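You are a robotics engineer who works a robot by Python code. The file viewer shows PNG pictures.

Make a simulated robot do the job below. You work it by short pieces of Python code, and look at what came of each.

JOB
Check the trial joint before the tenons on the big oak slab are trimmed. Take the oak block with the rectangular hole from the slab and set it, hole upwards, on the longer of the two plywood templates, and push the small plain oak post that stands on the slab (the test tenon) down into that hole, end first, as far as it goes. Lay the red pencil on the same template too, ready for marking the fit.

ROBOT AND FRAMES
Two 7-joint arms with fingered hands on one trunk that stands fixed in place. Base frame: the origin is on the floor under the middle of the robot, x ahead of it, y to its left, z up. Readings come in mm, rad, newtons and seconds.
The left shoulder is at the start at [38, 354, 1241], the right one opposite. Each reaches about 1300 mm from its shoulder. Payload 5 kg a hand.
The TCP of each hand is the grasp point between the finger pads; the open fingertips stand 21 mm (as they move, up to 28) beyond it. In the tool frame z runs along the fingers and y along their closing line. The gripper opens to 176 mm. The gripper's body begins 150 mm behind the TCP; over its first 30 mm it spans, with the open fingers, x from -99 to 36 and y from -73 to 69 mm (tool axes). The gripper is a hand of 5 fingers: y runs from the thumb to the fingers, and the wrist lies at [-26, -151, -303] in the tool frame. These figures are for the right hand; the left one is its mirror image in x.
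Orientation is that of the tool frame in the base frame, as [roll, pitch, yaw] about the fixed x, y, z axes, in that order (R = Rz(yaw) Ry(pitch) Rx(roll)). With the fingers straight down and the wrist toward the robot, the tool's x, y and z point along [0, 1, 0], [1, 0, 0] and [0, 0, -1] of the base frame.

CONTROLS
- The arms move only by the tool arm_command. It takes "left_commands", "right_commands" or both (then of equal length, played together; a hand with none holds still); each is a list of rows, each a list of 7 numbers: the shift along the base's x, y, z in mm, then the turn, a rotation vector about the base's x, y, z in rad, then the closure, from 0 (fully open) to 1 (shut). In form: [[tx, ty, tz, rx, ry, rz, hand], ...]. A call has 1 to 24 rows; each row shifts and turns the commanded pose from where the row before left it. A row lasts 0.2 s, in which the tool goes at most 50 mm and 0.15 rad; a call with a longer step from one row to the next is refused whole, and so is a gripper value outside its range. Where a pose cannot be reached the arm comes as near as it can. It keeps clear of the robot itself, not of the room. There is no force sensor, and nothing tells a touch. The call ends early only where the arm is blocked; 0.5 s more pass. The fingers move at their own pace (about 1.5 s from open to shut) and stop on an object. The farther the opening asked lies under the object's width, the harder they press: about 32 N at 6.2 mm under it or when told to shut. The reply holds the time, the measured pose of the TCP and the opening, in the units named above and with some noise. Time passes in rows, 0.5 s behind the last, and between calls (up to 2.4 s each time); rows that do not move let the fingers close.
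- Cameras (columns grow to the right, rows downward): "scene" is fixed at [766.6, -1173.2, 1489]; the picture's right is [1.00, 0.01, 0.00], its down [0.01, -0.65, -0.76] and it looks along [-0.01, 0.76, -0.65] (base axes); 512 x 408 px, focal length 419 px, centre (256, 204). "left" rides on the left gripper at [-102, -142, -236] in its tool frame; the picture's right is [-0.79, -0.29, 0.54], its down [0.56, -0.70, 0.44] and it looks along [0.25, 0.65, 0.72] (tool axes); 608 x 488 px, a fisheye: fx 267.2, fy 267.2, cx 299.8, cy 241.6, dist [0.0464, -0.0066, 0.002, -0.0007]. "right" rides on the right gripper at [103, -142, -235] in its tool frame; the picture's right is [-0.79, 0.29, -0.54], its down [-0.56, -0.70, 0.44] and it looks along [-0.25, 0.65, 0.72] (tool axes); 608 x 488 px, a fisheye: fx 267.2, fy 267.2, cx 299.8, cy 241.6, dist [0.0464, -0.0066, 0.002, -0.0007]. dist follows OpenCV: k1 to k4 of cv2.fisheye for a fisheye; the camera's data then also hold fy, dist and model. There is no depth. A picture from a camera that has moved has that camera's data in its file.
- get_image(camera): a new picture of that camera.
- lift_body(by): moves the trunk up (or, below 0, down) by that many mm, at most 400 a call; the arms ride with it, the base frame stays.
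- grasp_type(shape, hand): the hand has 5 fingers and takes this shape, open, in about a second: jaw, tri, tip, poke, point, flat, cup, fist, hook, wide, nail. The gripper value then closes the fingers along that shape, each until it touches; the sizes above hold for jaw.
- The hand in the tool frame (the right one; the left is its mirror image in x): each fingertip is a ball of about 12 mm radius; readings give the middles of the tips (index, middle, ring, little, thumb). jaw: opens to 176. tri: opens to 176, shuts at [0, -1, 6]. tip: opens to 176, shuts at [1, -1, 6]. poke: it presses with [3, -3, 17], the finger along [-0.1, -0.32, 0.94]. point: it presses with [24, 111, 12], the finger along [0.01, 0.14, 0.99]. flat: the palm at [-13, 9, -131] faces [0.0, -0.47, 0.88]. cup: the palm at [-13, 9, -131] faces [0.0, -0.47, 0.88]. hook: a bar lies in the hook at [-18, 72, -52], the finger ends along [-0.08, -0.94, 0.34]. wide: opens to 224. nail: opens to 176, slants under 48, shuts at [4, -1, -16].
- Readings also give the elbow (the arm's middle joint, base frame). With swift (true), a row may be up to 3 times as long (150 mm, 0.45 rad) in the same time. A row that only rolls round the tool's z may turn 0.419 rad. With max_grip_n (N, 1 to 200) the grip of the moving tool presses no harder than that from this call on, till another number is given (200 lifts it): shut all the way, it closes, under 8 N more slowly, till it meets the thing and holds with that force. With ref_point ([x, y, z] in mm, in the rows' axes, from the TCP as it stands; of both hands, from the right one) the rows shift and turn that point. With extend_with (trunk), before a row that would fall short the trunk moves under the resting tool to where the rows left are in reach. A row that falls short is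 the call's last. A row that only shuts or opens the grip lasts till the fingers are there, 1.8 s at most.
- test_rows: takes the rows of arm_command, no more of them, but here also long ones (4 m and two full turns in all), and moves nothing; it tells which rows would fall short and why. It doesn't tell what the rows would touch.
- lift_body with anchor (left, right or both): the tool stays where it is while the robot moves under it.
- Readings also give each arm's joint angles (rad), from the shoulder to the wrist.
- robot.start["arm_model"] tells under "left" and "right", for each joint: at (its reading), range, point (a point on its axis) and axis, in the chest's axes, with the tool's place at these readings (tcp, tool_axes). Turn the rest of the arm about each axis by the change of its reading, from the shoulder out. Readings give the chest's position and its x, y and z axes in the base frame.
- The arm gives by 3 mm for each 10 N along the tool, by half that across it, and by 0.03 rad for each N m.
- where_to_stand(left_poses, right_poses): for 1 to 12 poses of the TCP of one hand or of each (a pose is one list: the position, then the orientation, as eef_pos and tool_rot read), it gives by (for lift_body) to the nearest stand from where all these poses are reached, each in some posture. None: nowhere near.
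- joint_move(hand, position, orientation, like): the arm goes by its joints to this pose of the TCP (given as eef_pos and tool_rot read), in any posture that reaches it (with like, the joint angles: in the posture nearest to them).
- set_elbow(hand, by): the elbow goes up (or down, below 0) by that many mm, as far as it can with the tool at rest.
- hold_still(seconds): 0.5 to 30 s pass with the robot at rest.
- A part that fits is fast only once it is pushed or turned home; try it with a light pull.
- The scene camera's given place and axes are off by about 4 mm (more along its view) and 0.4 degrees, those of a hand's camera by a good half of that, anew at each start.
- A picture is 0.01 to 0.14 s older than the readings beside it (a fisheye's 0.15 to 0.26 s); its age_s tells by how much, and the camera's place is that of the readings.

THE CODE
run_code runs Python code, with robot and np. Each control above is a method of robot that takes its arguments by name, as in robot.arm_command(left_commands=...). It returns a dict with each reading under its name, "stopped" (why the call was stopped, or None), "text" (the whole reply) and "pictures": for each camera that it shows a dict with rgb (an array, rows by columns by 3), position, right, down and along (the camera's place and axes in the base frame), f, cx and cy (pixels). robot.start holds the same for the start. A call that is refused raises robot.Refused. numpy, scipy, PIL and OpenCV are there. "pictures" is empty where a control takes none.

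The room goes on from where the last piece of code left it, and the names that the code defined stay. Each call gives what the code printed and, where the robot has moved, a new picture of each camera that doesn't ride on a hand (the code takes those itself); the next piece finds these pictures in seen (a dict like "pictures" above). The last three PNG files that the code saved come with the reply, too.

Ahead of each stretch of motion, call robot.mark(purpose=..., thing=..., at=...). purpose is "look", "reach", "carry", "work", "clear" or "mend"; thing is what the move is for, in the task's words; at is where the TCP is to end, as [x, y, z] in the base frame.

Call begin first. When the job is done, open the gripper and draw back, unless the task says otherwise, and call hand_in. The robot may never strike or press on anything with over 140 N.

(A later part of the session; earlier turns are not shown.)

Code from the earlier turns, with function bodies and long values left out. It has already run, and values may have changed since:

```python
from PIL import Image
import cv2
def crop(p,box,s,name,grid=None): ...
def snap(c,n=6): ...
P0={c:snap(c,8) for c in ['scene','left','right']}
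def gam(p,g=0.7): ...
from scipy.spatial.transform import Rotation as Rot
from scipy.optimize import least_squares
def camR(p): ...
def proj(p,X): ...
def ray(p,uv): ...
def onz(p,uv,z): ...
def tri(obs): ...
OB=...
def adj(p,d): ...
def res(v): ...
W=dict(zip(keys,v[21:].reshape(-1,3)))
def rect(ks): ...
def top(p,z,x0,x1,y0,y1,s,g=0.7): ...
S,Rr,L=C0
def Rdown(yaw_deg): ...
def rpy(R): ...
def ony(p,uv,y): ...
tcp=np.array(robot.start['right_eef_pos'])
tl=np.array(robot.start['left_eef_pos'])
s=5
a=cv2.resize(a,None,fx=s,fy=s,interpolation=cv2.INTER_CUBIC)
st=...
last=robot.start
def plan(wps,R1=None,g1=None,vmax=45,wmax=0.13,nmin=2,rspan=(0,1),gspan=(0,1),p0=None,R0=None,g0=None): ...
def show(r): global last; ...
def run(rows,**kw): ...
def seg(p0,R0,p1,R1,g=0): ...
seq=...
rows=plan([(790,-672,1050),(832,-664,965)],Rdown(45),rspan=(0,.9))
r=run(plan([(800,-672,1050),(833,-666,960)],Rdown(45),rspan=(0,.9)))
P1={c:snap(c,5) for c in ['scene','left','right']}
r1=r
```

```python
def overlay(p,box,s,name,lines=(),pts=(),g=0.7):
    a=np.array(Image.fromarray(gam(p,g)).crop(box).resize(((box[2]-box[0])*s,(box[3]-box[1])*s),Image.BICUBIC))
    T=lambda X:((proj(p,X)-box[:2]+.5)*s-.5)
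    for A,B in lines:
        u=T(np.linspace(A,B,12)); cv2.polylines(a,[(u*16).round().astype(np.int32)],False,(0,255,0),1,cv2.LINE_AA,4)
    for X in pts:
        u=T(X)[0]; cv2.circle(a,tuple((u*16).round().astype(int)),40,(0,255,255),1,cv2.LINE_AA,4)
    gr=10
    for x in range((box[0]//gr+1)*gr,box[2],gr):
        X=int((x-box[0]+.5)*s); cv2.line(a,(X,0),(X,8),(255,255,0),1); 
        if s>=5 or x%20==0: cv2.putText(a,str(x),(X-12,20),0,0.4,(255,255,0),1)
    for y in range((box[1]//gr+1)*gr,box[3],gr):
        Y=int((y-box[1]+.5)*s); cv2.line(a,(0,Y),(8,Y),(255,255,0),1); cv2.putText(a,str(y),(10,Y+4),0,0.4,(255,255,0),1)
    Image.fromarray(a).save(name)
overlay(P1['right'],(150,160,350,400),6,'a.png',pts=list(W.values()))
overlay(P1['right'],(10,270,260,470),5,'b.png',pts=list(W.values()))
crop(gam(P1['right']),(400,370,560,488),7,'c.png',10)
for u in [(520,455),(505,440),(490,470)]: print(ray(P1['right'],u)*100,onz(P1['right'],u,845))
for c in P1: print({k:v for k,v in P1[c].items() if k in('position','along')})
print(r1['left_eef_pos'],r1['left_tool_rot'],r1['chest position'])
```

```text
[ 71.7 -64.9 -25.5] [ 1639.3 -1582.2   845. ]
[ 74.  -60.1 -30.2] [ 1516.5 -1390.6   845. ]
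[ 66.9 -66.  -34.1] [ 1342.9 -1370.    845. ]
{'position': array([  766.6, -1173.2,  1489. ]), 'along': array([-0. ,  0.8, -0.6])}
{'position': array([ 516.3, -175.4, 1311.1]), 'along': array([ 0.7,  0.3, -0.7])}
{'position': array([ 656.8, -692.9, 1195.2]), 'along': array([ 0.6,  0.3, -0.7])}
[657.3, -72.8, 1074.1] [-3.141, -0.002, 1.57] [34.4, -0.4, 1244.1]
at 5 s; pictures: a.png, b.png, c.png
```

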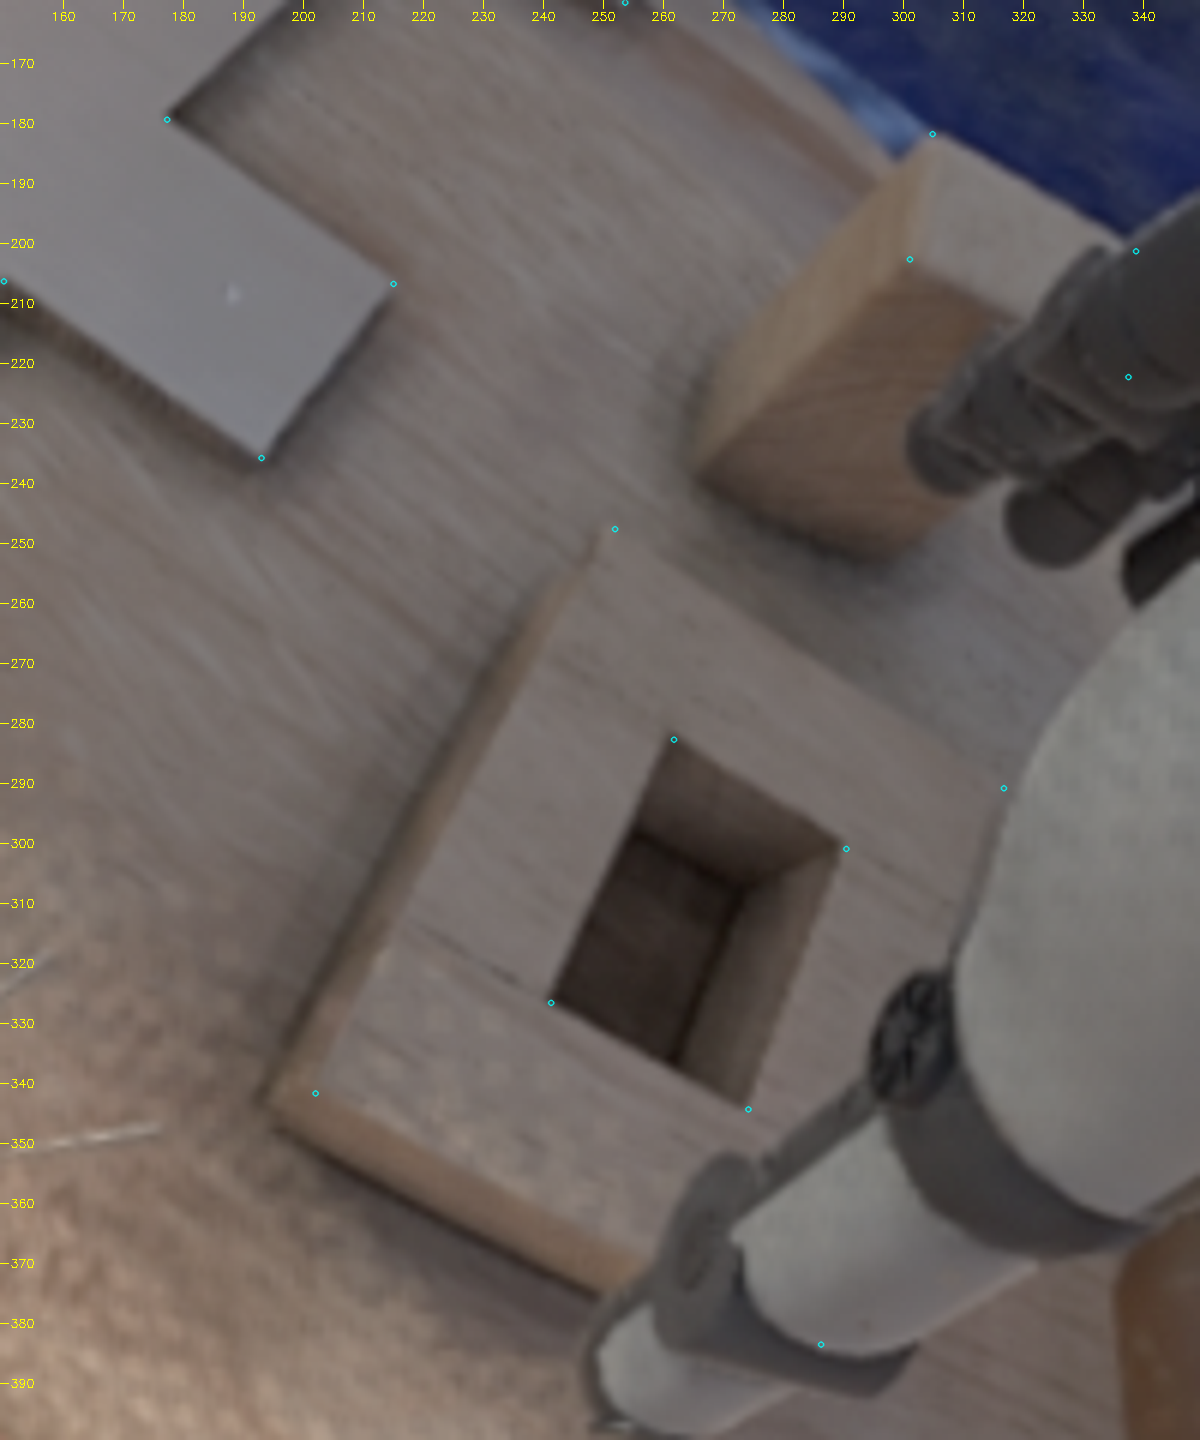

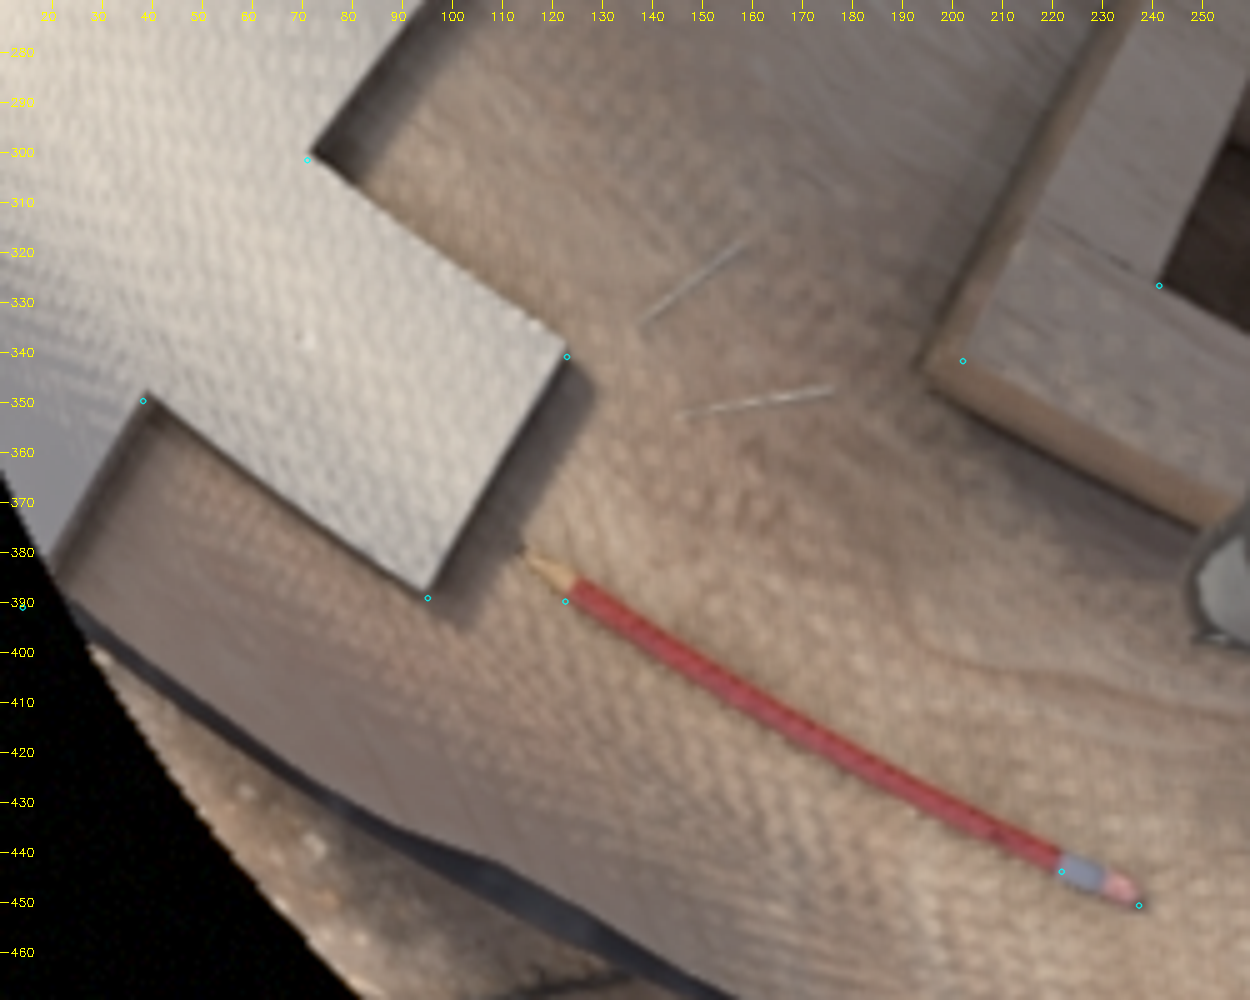

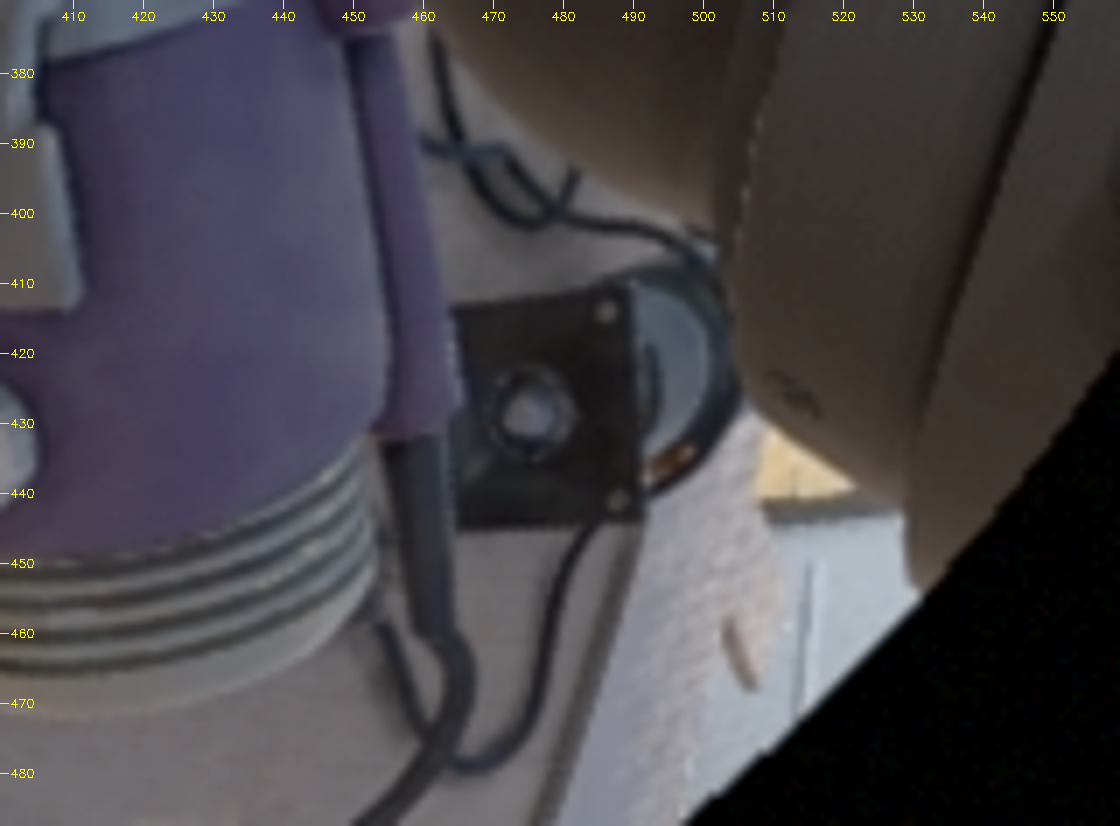

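```python
def toolpose(r,h='right'): return np.array(r[h+'_eef_pos'],float),Rot.from_euler('xyz',r[h+'_tool_rot']).as_matrix()
views={'S':('scene',P0['scene']),'R0':('right',P0['right']),'L0':('left',P0['left']),'R1':('right',P1['right'])}
obs={}
for k,o in OB.items():
    obs[k]={n:u for n,u in zip(['S','R0','L0'],o) if u is not None}
for k,u in {'T7':(177.3,178.5),'T8':(215,206.6),'T9':(193,235.7),'T10':(150.3,206.3),'T11':(71.6,299.8),'T12':(123.2,338.8),'T13':(95,387.7),'T14':(38.7,347.7),'H1':(261.3,282),'H2':(289.8,299.6),'H3':(273.8,343.6),'H4':(241,326.3),'B4':(202.5,340.3),'P1':(304.5,181.3),'P4':(301,202.8),'cone':(124.6,387.5),'ferr':(221.6,442.2),'eraser':(237,448.8),'T2':(262.3,104.7),'T1':(219.5,75.3),'T6':(222,138.7),'T5':(255,159.5)}.items(): obs[k]['R1']=u
del obs['B1']['S']
def camadj(p,mount,noise):
    # mount: in the camera's own axes; noise: in base axes
    Rc=camR(p).T; q=dict(p)
    Rn=Rot.from_rotvec(noise[3:]).as_matrix()@Rc@Rot.from_rotvec(mount[3:]).as_matrix()
    q['right'],q['down'],q['along']=Rn.T; q['position']=p['position']+Rc@mount[:3]+noise[:3]; return q
def BA():
    global W,MOUNT,CV,ZZ
    keys=list(obs); vn=list(views); cn=['scene','right','left']
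    groups=sorted({k[0] for k in keys if k[0].isupper() and k[0]!='H'})
    X0=np.array([W[k] if k in W else tri([(views[n][1],np.array(u)) for n,u in obs[k].items()])[0] for k in keys])
    nv=len(vn); o1=18+6*nv; o2=o1+len(groups)
    def cams_(v): return {n:camadj(views[n][1],v[6*cn.index(views[n][0]):][:6],v[18+6*i:][:6]) for i,n in enumerate(vn)}
    def res(v):
        r=[]; cs=cams_(v); X=v[o2:].reshape(-1,3)
        for i,s in enumerate([1,.6,.6]): r+=list(v[6*i:6*i+3]/(2.6*s))+list(v[6*i+3:6*i+6]/(0.0045*s))
        for i,n in enumerate(vn):
            s=0.01 if n=='S' else 1
            r+=list(v[18+6*i:][:3]/(0.8*s))+list(v[21+6*i:][:3]/(0.0015*s))
        for n in vn:
            idx=[i for i,k in enumerate(keys) if n in obs[k]]
            r+=list(((proj(cs[n],X[idx])-np.array([obs[keys[i]][n] for i in idx]))/0.4).ravel())
        for k,x in zip(keys,X):
            g='B' if k[0]=='H' else k[0]
            if g in groups: r.append((x[2]-v[o1+groups.index(g)])/0.2)
        return np.array(r)
    z0=[np.mean([x[2] for k,x in zip(keys,X0) if k[0]==g]) for g in groups]
    s=least_squares(res,np.r_[np.zeros(o1),z0,X0.ravel()],x_scale='jac',loss='soft_l1',f_scale=2)
    v=s.x; MOUNT={c:v[6*i:6*i+6] for i,c in enumerate(cn)}; CV=cams_(v); ZZ=dict(zip(groups,v[o1:o2]))
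    W.update(dict(zip(keys,v[o2:].reshape(-1,3))))
    cov=np.linalg.inv(s.jac.T@s.jac)
    print('cost',round(s.cost),len(s.fun),'z',ZZ,'sd',np.sqrt(np.diag(cov)[o1:o2]))
    for c in cn: print(c,MOUNT[c]*[1,1,1,1000,1000,1000])
    for i,n in enumerate(vn): print(n,v[18+6*i:][:6]*[1,1,1,1000,1000,1000])
BA()
for n in 'BHP': print(n); rect([n+str(i) for i in (1,2,3,4)])
for k in ['cone','ferr','eraser','T1','T2','T15','T16']: print(k,W[k])
```

```text
cost 69 287 z {'B': np.float64(887.6768851659092), 'P': np.float64(956.1681830836932), 'T': np.float64(850.130092953245)} sd [2.  1.9 2.1]
scene [-0.1  1.   2.1  0.1 -1.5 -0.5]
right [ 1.  -0.1 -3.   0.1  0.4 -1.6]
left [ 0.2  0.1  2.1 -2.5  0.9  1.4]
S [-0.  0. -0.  0.  0.  0.]
R0 [-0.1 -0.1  1.  -0.6 -0.2  0.9]
L0 [ 0.3  0.1 -0.4  0.3  0.9 -0. ]
R1 [-0.2 -0.1 -0.3 -0.   0.3 -0.6]
B
  side 118.6 -45.9
  side 147.6 -135.3
  side 117.8 135.3
  side 150.0 45.0
  centre [ 833.8 -664.8]
H
  side 48.7 -45.0
  side 68.7 -134.6
  side 49.0 135.8
  side 69.4 45.0
  centre [ 833.6 -664.7]
P
  side 65.8 -32.6
  side 45.0 -124.3
  side 64.9 147.8
  side 45.5 56.9
  centre [ 941.2 -539.1]
cone [ 638.6 -704.3  845.3]
ferr [ 727.8 -806.   844. ]
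eraser [ 742.8 -823.   844. ]
T1 [922.5 -66.3 850. ]
T2 [1022.4 -168.1  850.2]
T15 [ 507.9 -682.3  850.1]
T16 [ 408.5 -582.8  850.1]
at 5 s; pictures: none, as the robot has not moved
```

```python
st['p']=np.array([831.0,-666.0,960.6])
r=run(plan([(834,-665,872)],vmax=30))
rg=run([[0,0,0,0,0,0,0.3]])
P2={c:snap(c,4) for c in ['scene','left','right']}
crop(gam(P2['right']),(0,0,608,488),2,'a.png',20)
crop(gam(P2['left']),(400,0,608,200),5,'b.png',20)
```

```text
t 6.6 stopped None pos [835.9, -664.1, 872.0] err [1.9 0.9 0. ] roterr(mrad) [ 0.4 -0.4 -0.2] gap 175.9
  tips [[11.2, 99.4, 5.9], [-18.4, 99.7, 6.5], [-48.1, 101.4, -0.3], [-74.8, 97.6, -31.9], [-0.3, -101.3, 4.0]] elbow [286.8, -777.4, 1333.4] q [-1.073, 2.084, 0.74, 1.258, 2.527, -0.791, -1.075]
t 7.7 stopped None pos [834.2, -665.0, 871.1] err [ 0.2  0.  -0.9] roterr(mrad) [ 0.4 -0.4 -0.2] gap 142.6
  tips [[10.6, 83.7, 7.2], [-18.9, 83.5, 6.4], [-47.3, 83.9, -1.0], [-74.2, 81.4, -24.0], [0.1, -85.9, 5.0]] elbow [286.8, -777.4, 1333.4] q [-1.075, 2.084, 0.74, 1.258, 2.527, -0.792, -1.077]
at 8 s; pictures: scene, a.png, b.png
```

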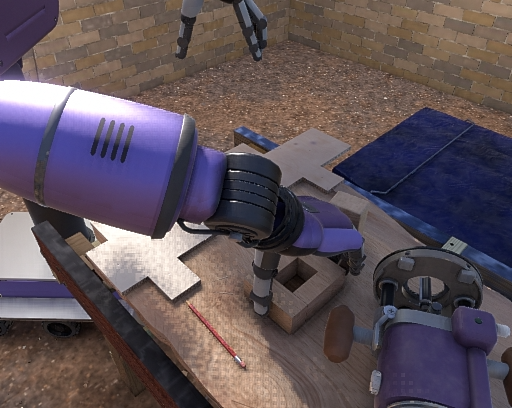

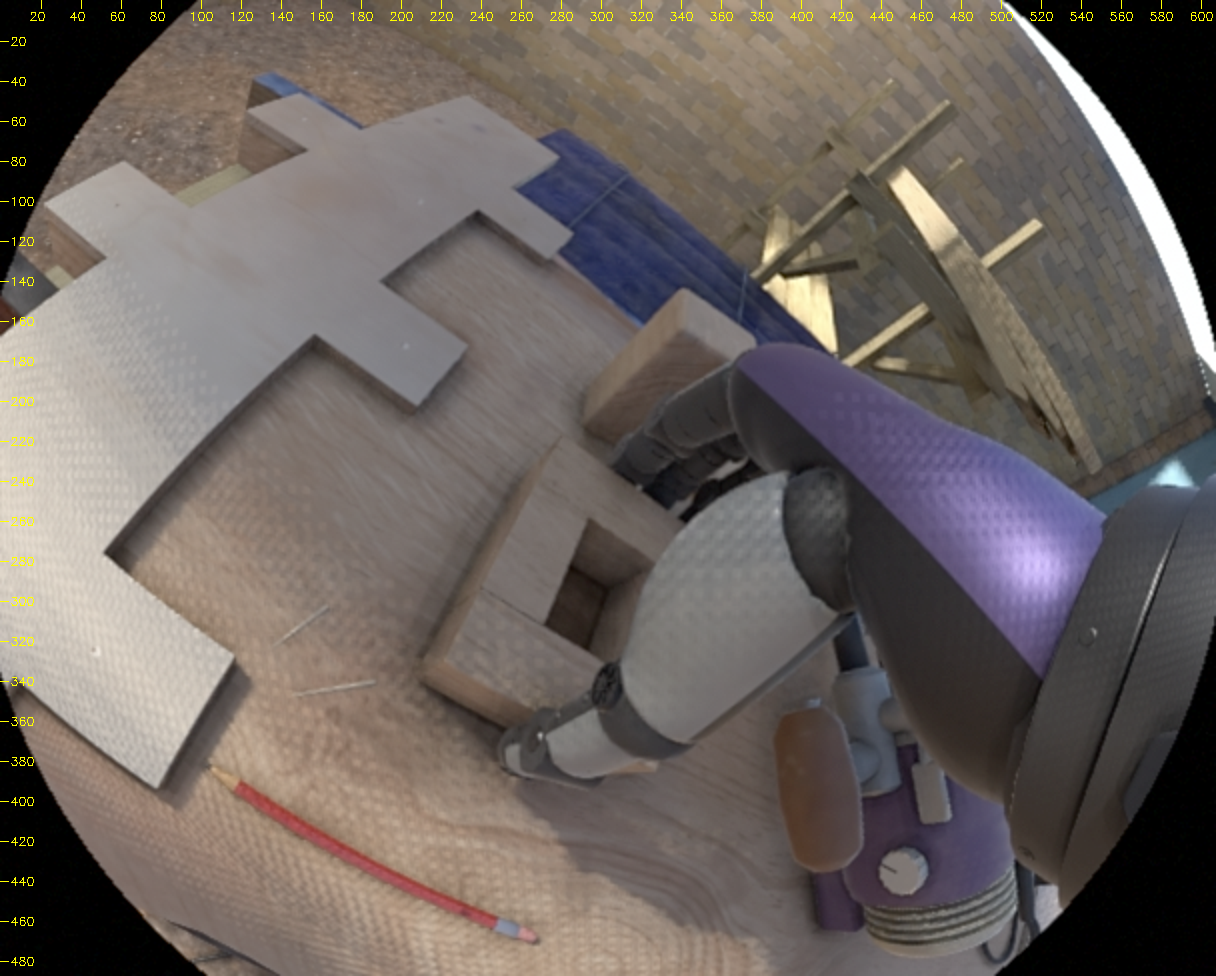

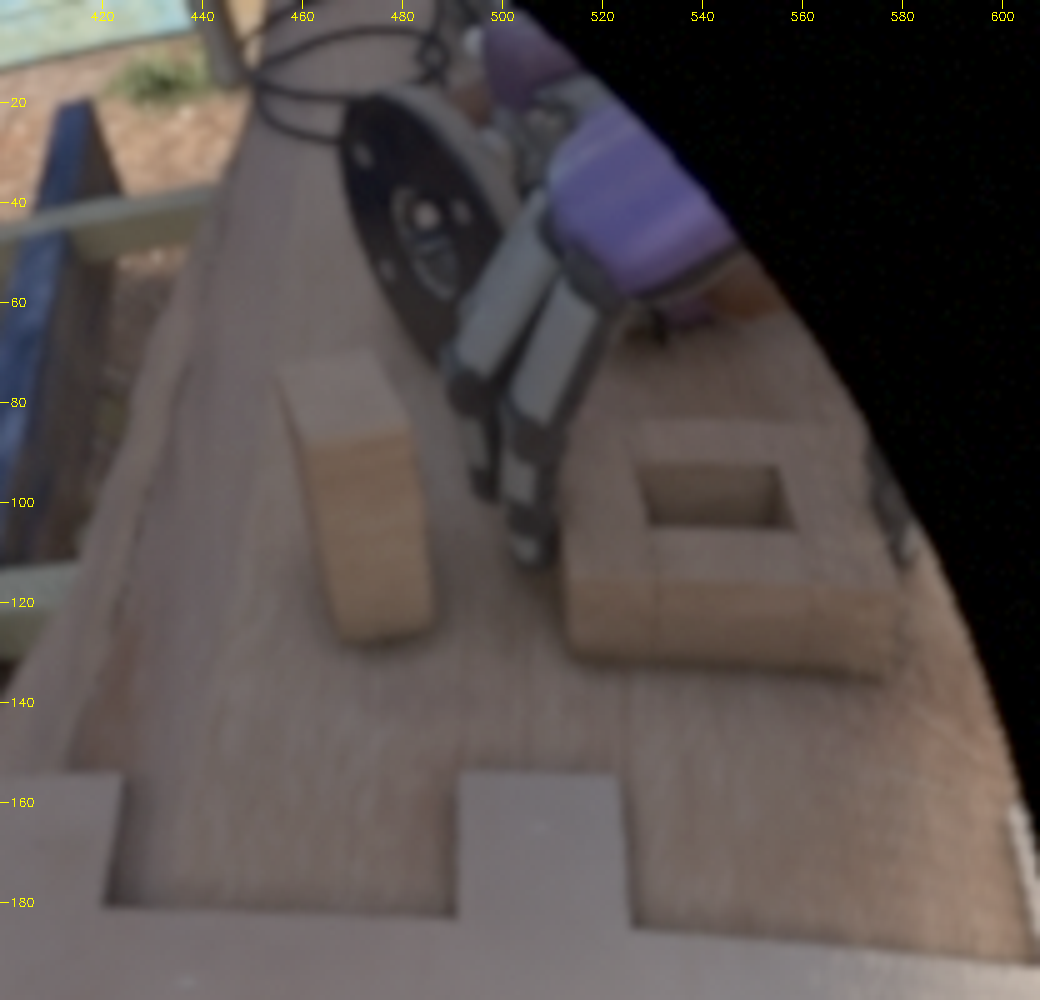

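```python
robot.mark(purpose="carry",thing="oak block with the rectangular hole",at=[680,-410,882])
r3=run(plan([(832,-662,945),(684,-417,945),(680,-410,896)],vmax=40))
P3={c:snap(c,4) for c in ['scene','left','right']}
crop(gam(P3['right']),(0,0,608,488),2,'a.png',20)
crop(gam(P2['right']),(140,130,400,380),5,'b.png',10)
crop(gam(P3['right']),(140,130,400,380),5,'c.png',10)
```

```text
t 10.6 stopped None pos [682.0, -408.5, 897.6] err [2.  1.5 1.6] roterr(mrad) [-0.4  0.4 -0.2] gap 120.5
  tips [[10.5, 73.0, 6.9], [-18.7, 73.8, 7.2], [-47.0, 74.4, 0.0], [-74.0, 74.9, -21.6], [0.7, -74.6, 5.5]] elbow [254.7, -739.6, 1470.7] q [-0.592, 2.229, 0.279, 2.033, 2.094, -0.293, -0.298]
at 11 s; pictures: scene, a.png, b.png, c.png
```

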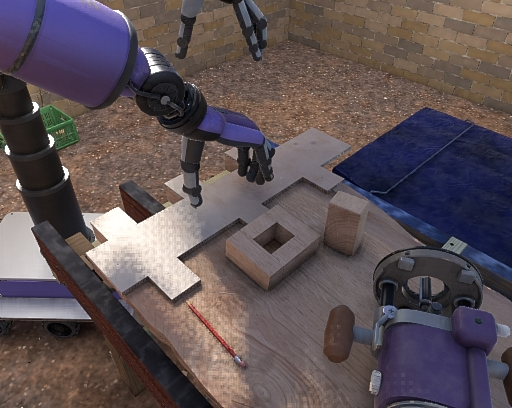

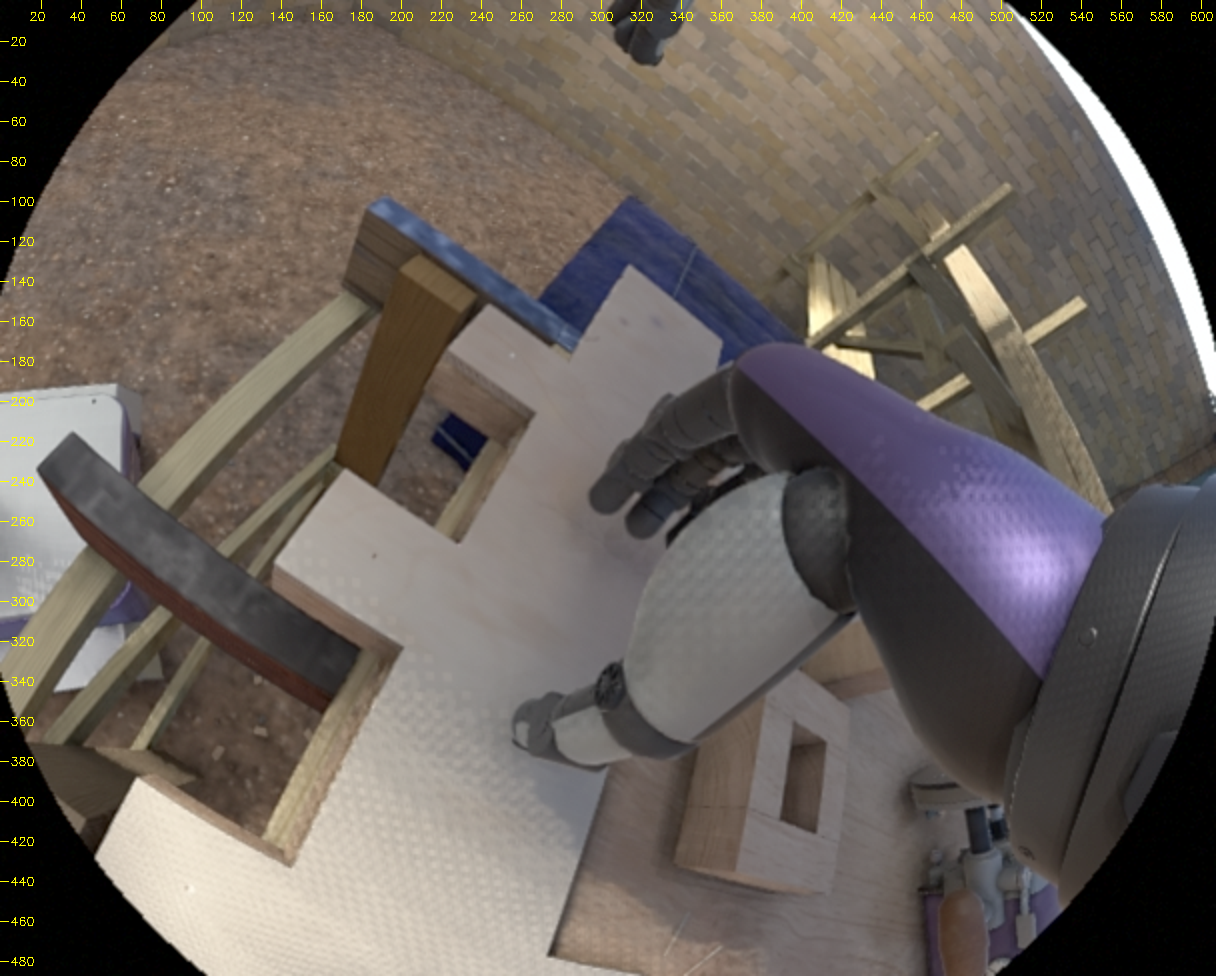

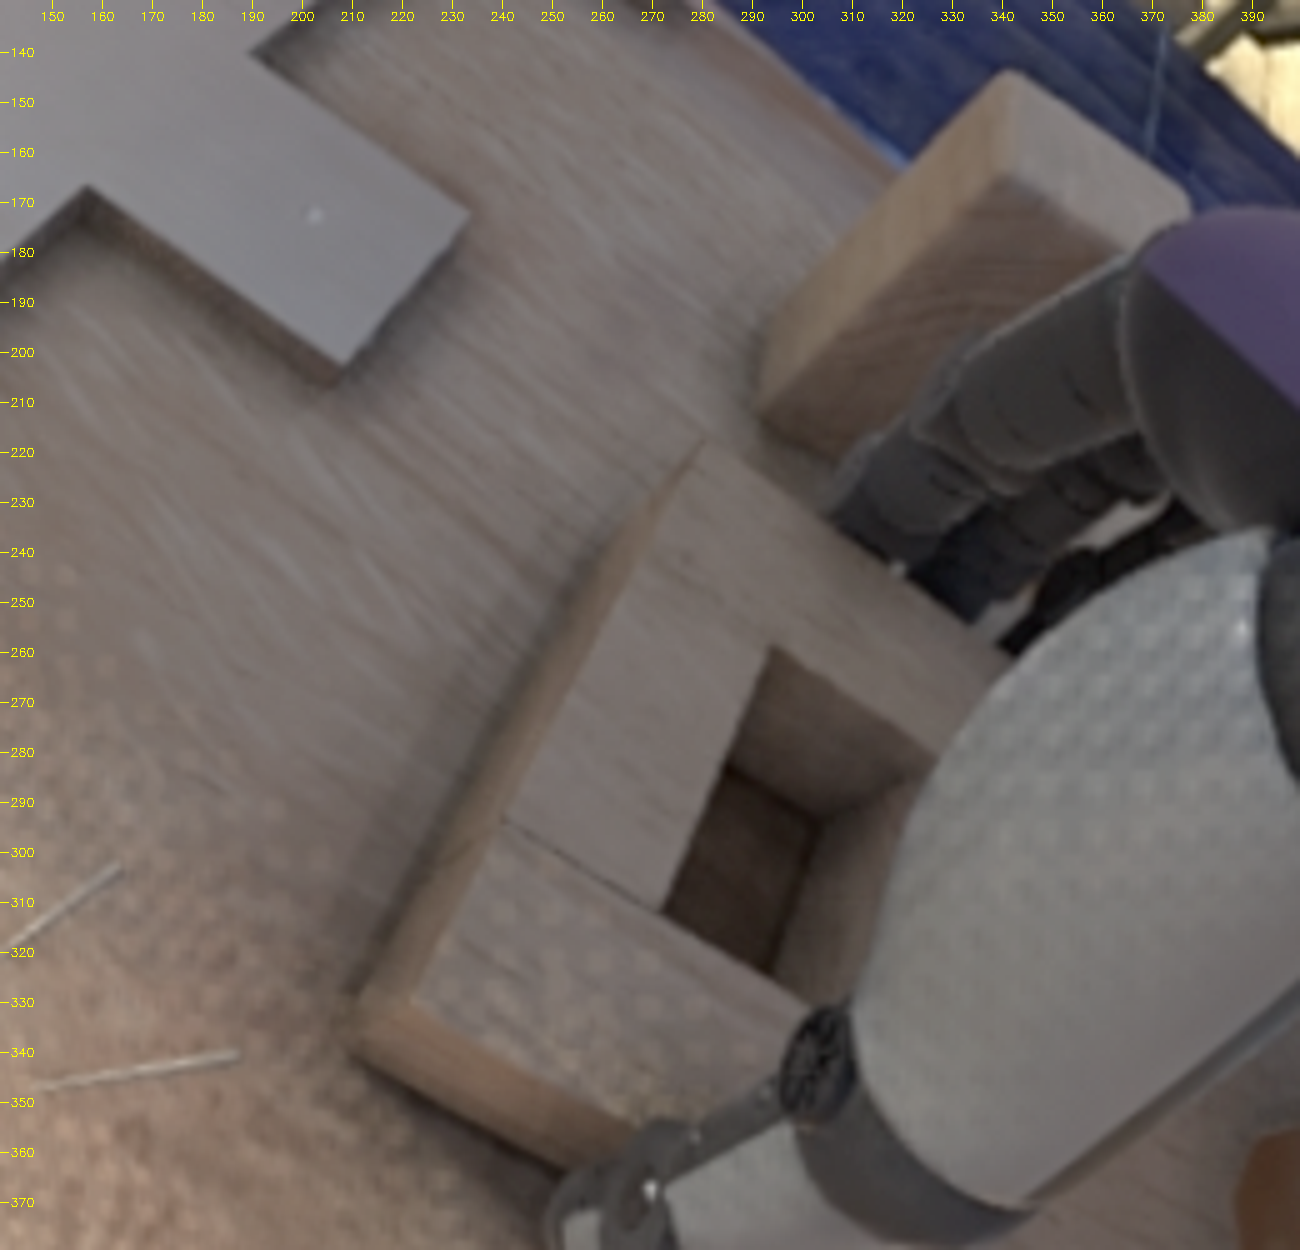

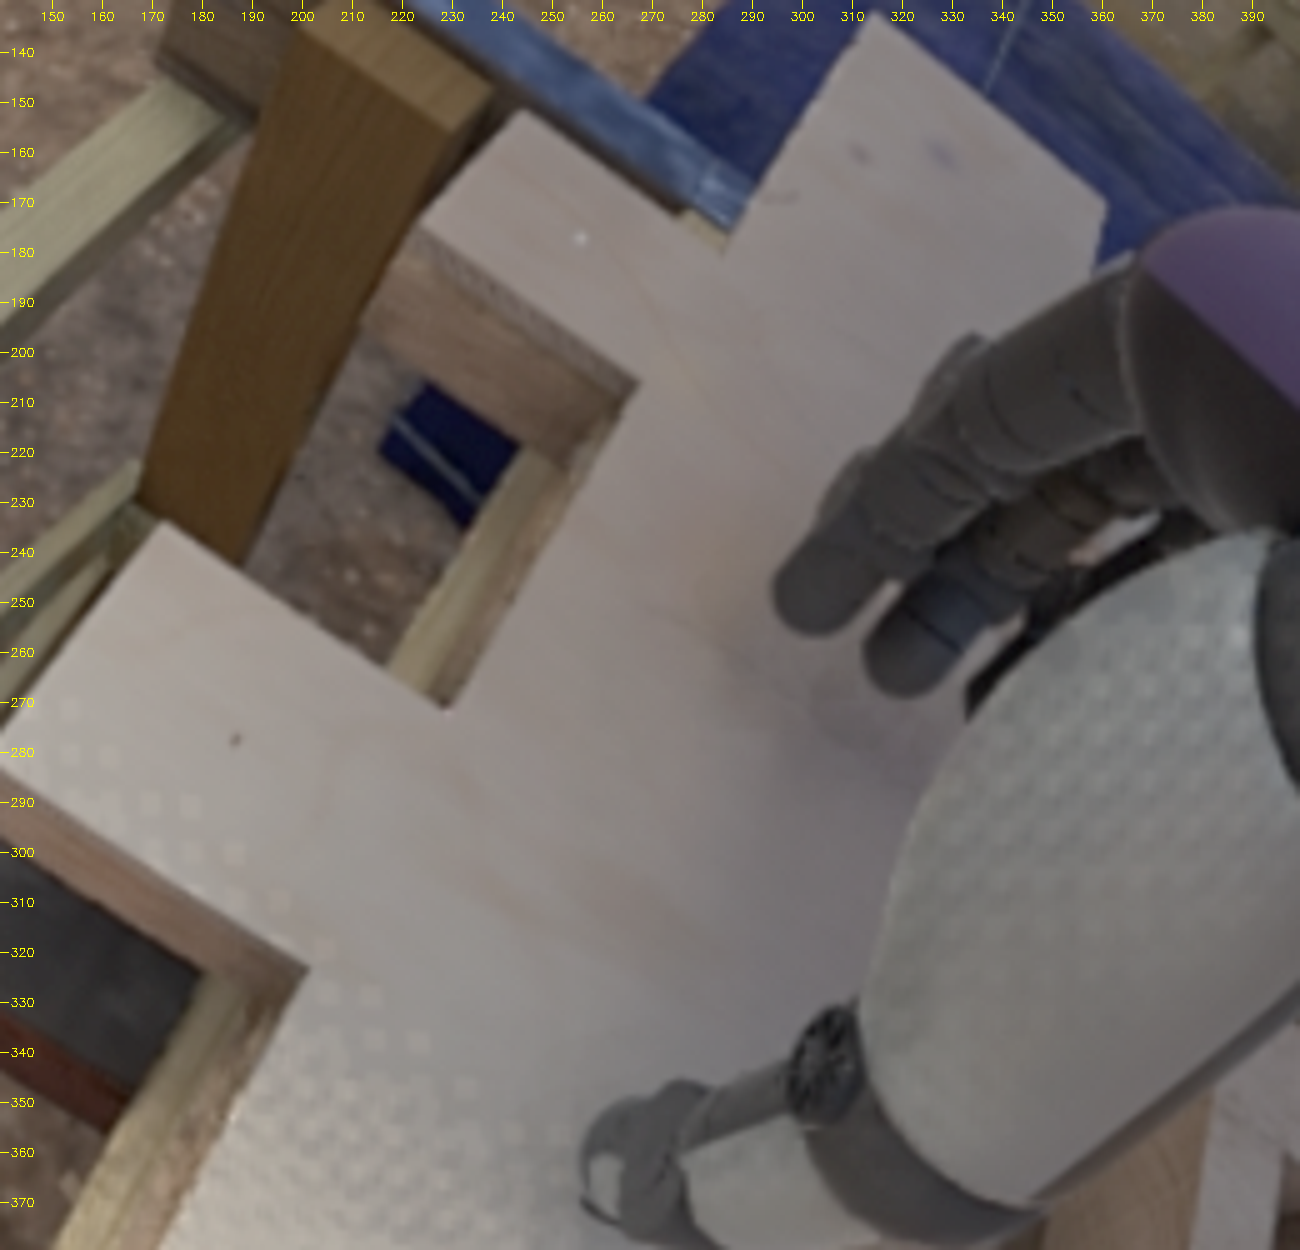

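```python
def cam(P,c): return camadj(P[c],MOUNT[c],np.zeros(6))
Tp=[W[k] for k in W if k[0] in 'TP']
overlay(cam(P3,'scene'),(210,170,380,300),8,'a.png',pts=Tp)
overlay(cam(P3,'left'),(440,50,608,210),7,'b.png',pts=Tp)
overlay(cam(P3,'right'),(320,300,460,460),7,'c.png',pts=Tp)
rows=plan([(832,-662,945),(684,-417,945),(680,-410,896)],vmax=40,p0=(834,-665,872)); print(np.cumsum(rows[:,:3],0)); print(rows[:,6])
print(rg['text'])
```

```text
[[  -0.3    0.4    9.7]
 [  -1.8    2.8   35.9]
 [ -14.5   23.8   60.4]
 [ -33.4   54.9   68.6]
 [ -52.6   86.8   71.9]
 [ -72.   118.8   73. ]
 [ -91.3  150.9   72.7]
 [-110.7  182.9   71.2]
 [-129.9  214.8   67.6]
 [-147.5  244.    56.6]
 [-153.2  253.6   33.6]
 [-154.   255.    24. ]]
[0.3 0.3 0.3 0.3 0.3 0.3 0.3 0.3 0.3 0.3 0.3 0.3]
time_s: 7.7
left_eef_pos: [657.5, -72.9, 1074.2]
left_tool_rot: [-3.141, -0.002, 1.57]
left_finger_gap: 175.6
left_shape: jaw
left_fingertips: [[-10.6, 99.8, 5.9], [19.3, 100.0, 7.5], [47.5, 100.4, 0.2], [75.0, 98.3, -31.6], [0.6, -101.3, 3.8]]
left_joint angles: [1.496, 0.098, -1.138, 1.901, 0.829, -2.033, 1.436]
left_elbow: [532.0, 369.9, 1188.3]
right_eef_pos: [834.2, -665.0, 871.1]
right_tool_rot: [3.141, 0.0, 2.356]
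right_finger_gap: 142.6
right_shape: jaw
right_fingertips: [[10.6, 83.7, 7.2], [-18.9, 83.5, 6.4], [-47.3, 83.9, -1.0], [-74.2, 81.4, -24.0], [0.1, -85.9, 5.0]]
right_joint angles: [-1.075, 2.084, 0.74, 1.258, 2.527, -0.792, -1.077]
right_elbow: [286.8, -777.4, 1333.4]
right joints allow a turn about the tool's z of: [0.873, -0.175]
trunk travel left (down, up): [-404.0, 397.0]
chest position: [34.6, -0.6, 1244.1]
chest axes: [[0.9966, 0.0001, -0.0824], [0.0, 1.0, 0.0002], [0.0824, -0.0002, 0.9966]]
at 11 s; pictures: a.png, b.png, c.png
```

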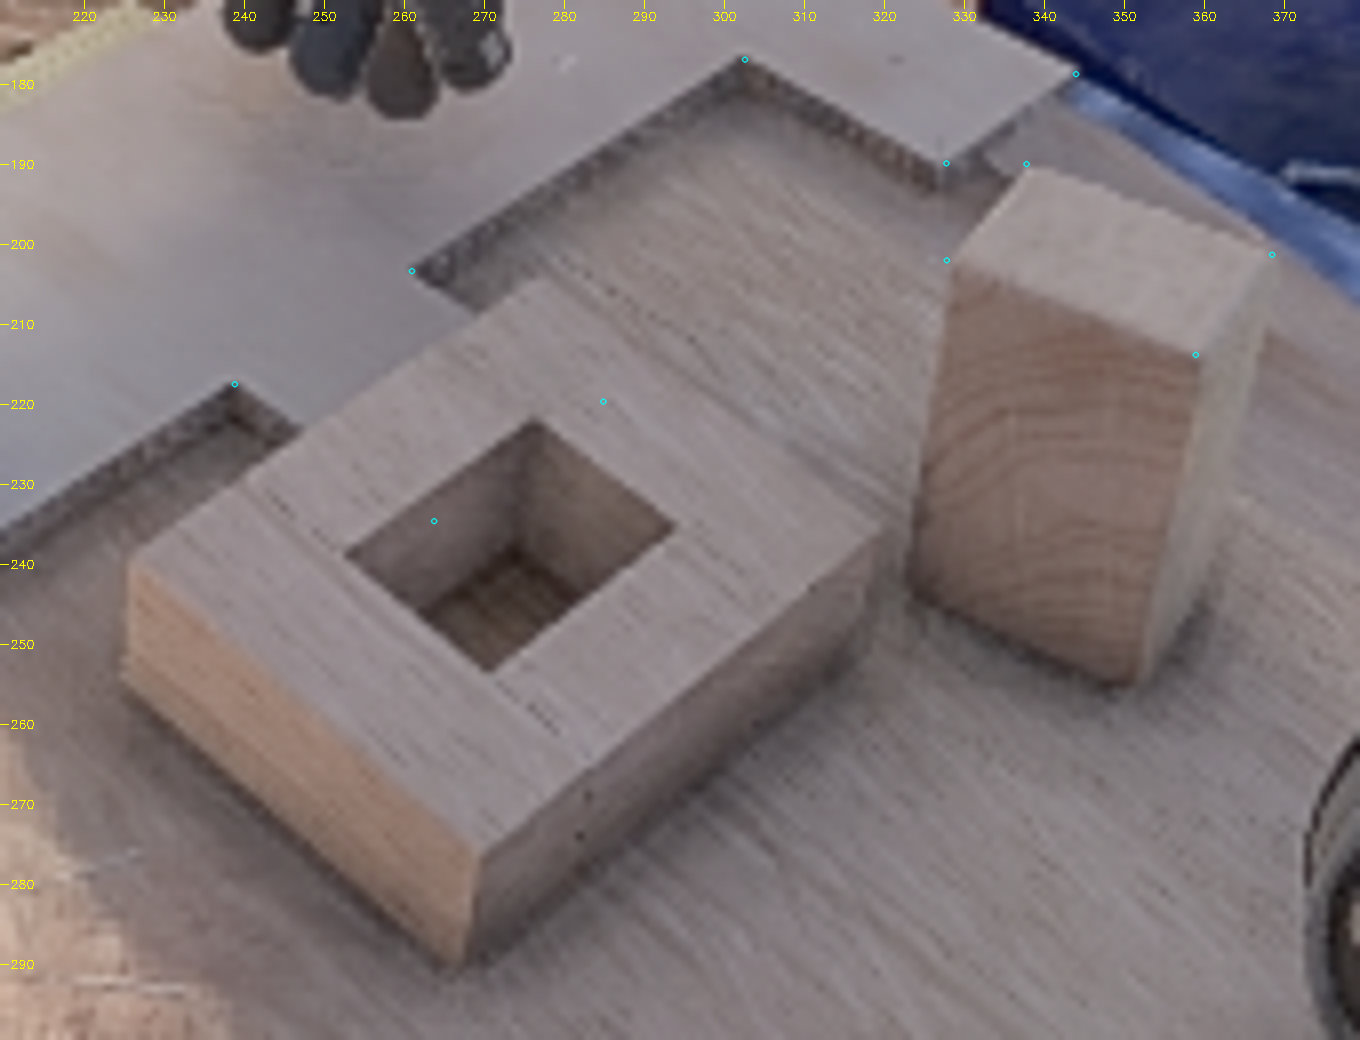

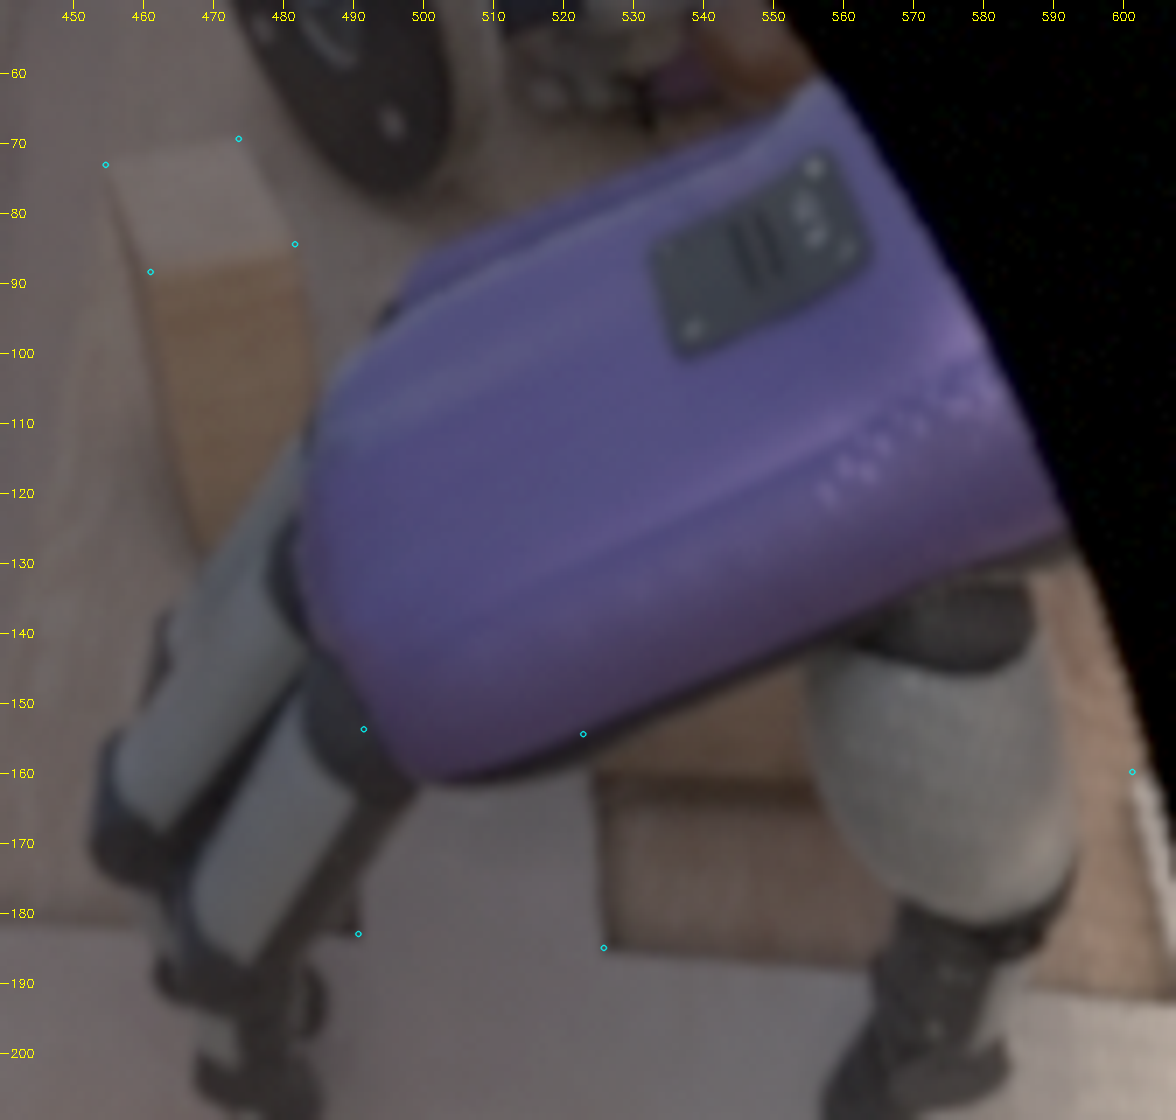

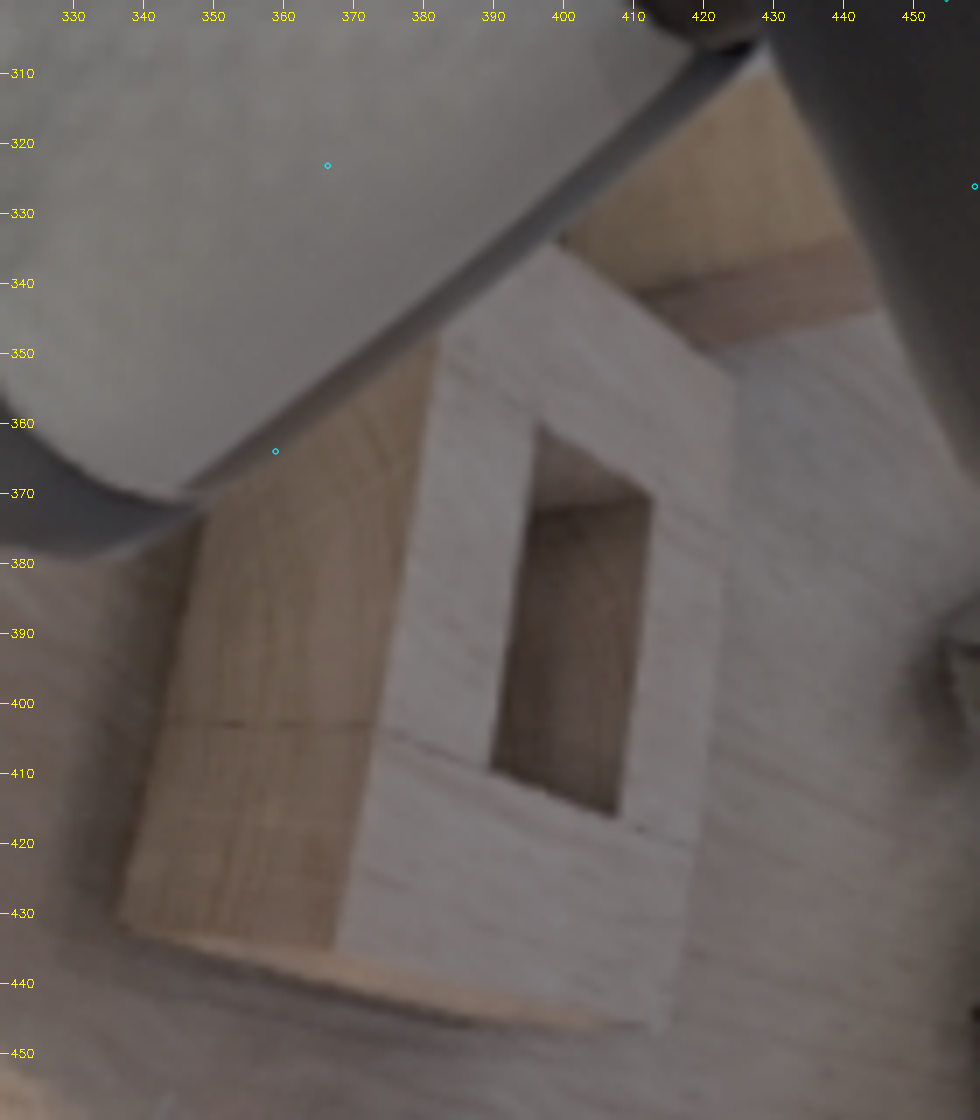

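```python
def blockpts(Lb=148.5,Wb=118.5,Hb=48,Lh=69,Wh=49):
    d={}
    for i,(a,b) in enumerate([(1,1),(1,-1),(-1,-1),(-1,1)]):
        d['B%d'%(i+1)]=np.array([a*Lb/2,b*Wb/2,0]); d['B%db'%(i+1)]=np.array([a*Lb/2,b*Wb/2,-Hb])
        d['H%d'%(i+1)]=np.array([a*Lh/2,b*Wh/2,0]); d['H%db'%(i+1)]=np.array([a*Lh/2,b*Wh/2,-Hb])
    return d
def place(v,d): 
    R=Rot.from_euler('xyz',v[3:6],degrees=True).as_matrix(); return {k:v[:3]+R@x for k,x in d.items()}
def fitblock(ob,v0,freeH=False):
    def res(v):
        X=place(v,blockpts(Hb=v[6])); r=[(v[6]-48)/(10 if freeH else .1)]
        for c,o in ob:
            for k,u in o.items(): r+=list(proj(c,X[k])[0]-u)
        return np.array(r)
    s=least_squares(res,np.r_[v0,48]); print(s.x,'rms',np.sqrt(np.mean(s.fun**2)).round(2)); return s.x
vb=fitblock([(cam(P3,'scene'),dict(B1=(276.5,204),B2=(319.7,236),B3=(269.7,276.5),B4=(225.6,239.3),H1=(276.2,221.6),H2=(294.3,235.3),H3=(270.6,253.5),H4=(252,238.6),B3b=(267,290.3),B4b=(224.7,254.3))),
 (cam(P3,'right'),dict(B2=(424.5,354.5),B3=(414.5,446),B4=(367.2,435.5),H1=(396.3,360),H2=(413,370),H3=(407.8,416.2),H4=(389.5,409.5),B4b=(336.5,431)))],[790,-570,893,0,0,45],True)
X=place(vb,blockpts(Hb=vb[6]))
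for k in X: print(k,X[k])
print('P2 block'); 
v2=fitblock([(cam(P2,'right'),dict(B1=(280.5,216.7),B4=(221.7,329.3),H1=(293.8,258.3),H4=(272,311.7),B4b=(209,338),H2b=(303.5,293.5)))],[834,-665,888,0,0,45])
print(r3['text'])
```

```text
[ 794.1 -578.3  894.3    6.8   -0.6   45.9   48. ] rms 0.51
B1 [ 803.4 -484.1  902.1]
B1b [ 799.7 -479.8  854.4]
H1 [ 800.6 -536.6  897.6]
H1b [ 796.9 -532.3  849.9]
B2 [ 888.  -565.9  888.1]
B2b [ 884.3 -561.6  840.5]
H2 [ 835.6 -570.4  891.8]
H2b [ 831.9 -566.2  844.2]
B3 [ 784.7 -672.5  886.6]
B3b [ 781.  -668.3  838.9]
H3 [ 787.6 -620.   891.1]
H3b [ 783.9 -615.7  843.4]
B4 [ 700.1 -590.8  900.5]
B4b [ 696.4 -586.5  852.9]
H4 [ 752.6 -586.2  896.9]
H4b [ 748.9 -581.9  849.2]
P2 block
[ 834.  -667.2  887.3    0.     0.1   44.9   48. ] rms 0.43
time_s: 10.6
left_eef_pos: [657.2, -73.2, 1074.2]
left_tool_rot: [-3.141, -0.002, 1.57]
left_finger_gap: 175.6
left_shape: jaw
left_fingertips: [[-10.6, 99.8, 5.9], [19.3, 100.0, 7.5], [47.5, 100.4, 0.2], [75.0, 98.3, -31.6], [0.6, -101.3, 3.8]]
left_joint angles: [1.496, 0.098, -1.138, 1.899, 0.829, -2.035, 1.436]
left_elbow: [531.9, 368.0, 1187.6]
right_eef_pos: [682.0, -408.5, 897.6]
right_tool_rot: [-3.141, 0.0, 2.356]
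right_finger_gap: 120.5
right_shape: jaw
right_fingertips: [[10.5, 73.0, 6.9], [-18.7, 73.8, 7.2], [-47.0, 74.4, 0.0], [-74.0, 74.9, -21.6], [0.7, -74.6, 5.5]]
right_joint angles: [-0.592, 2.229, 0.279, 2.033, 2.094, -0.293, -0.298]
right_elbow: [254.7, -739.6, 1470.7]
right joints allow a turn about the tool's z of: [0.175, -2.269]
trunk travel left (down, up): [-404.0, 397.0]
chest position: [34.4, -0.4, 1243.6]
chest axes: [[0.9966, 0.0001, -0.0825], [-0.0001, 1.0, 0.0001], [0.0825, -0.0001, 0.9966]]
at 11 s; pictures: none, as the robot has not moved
```

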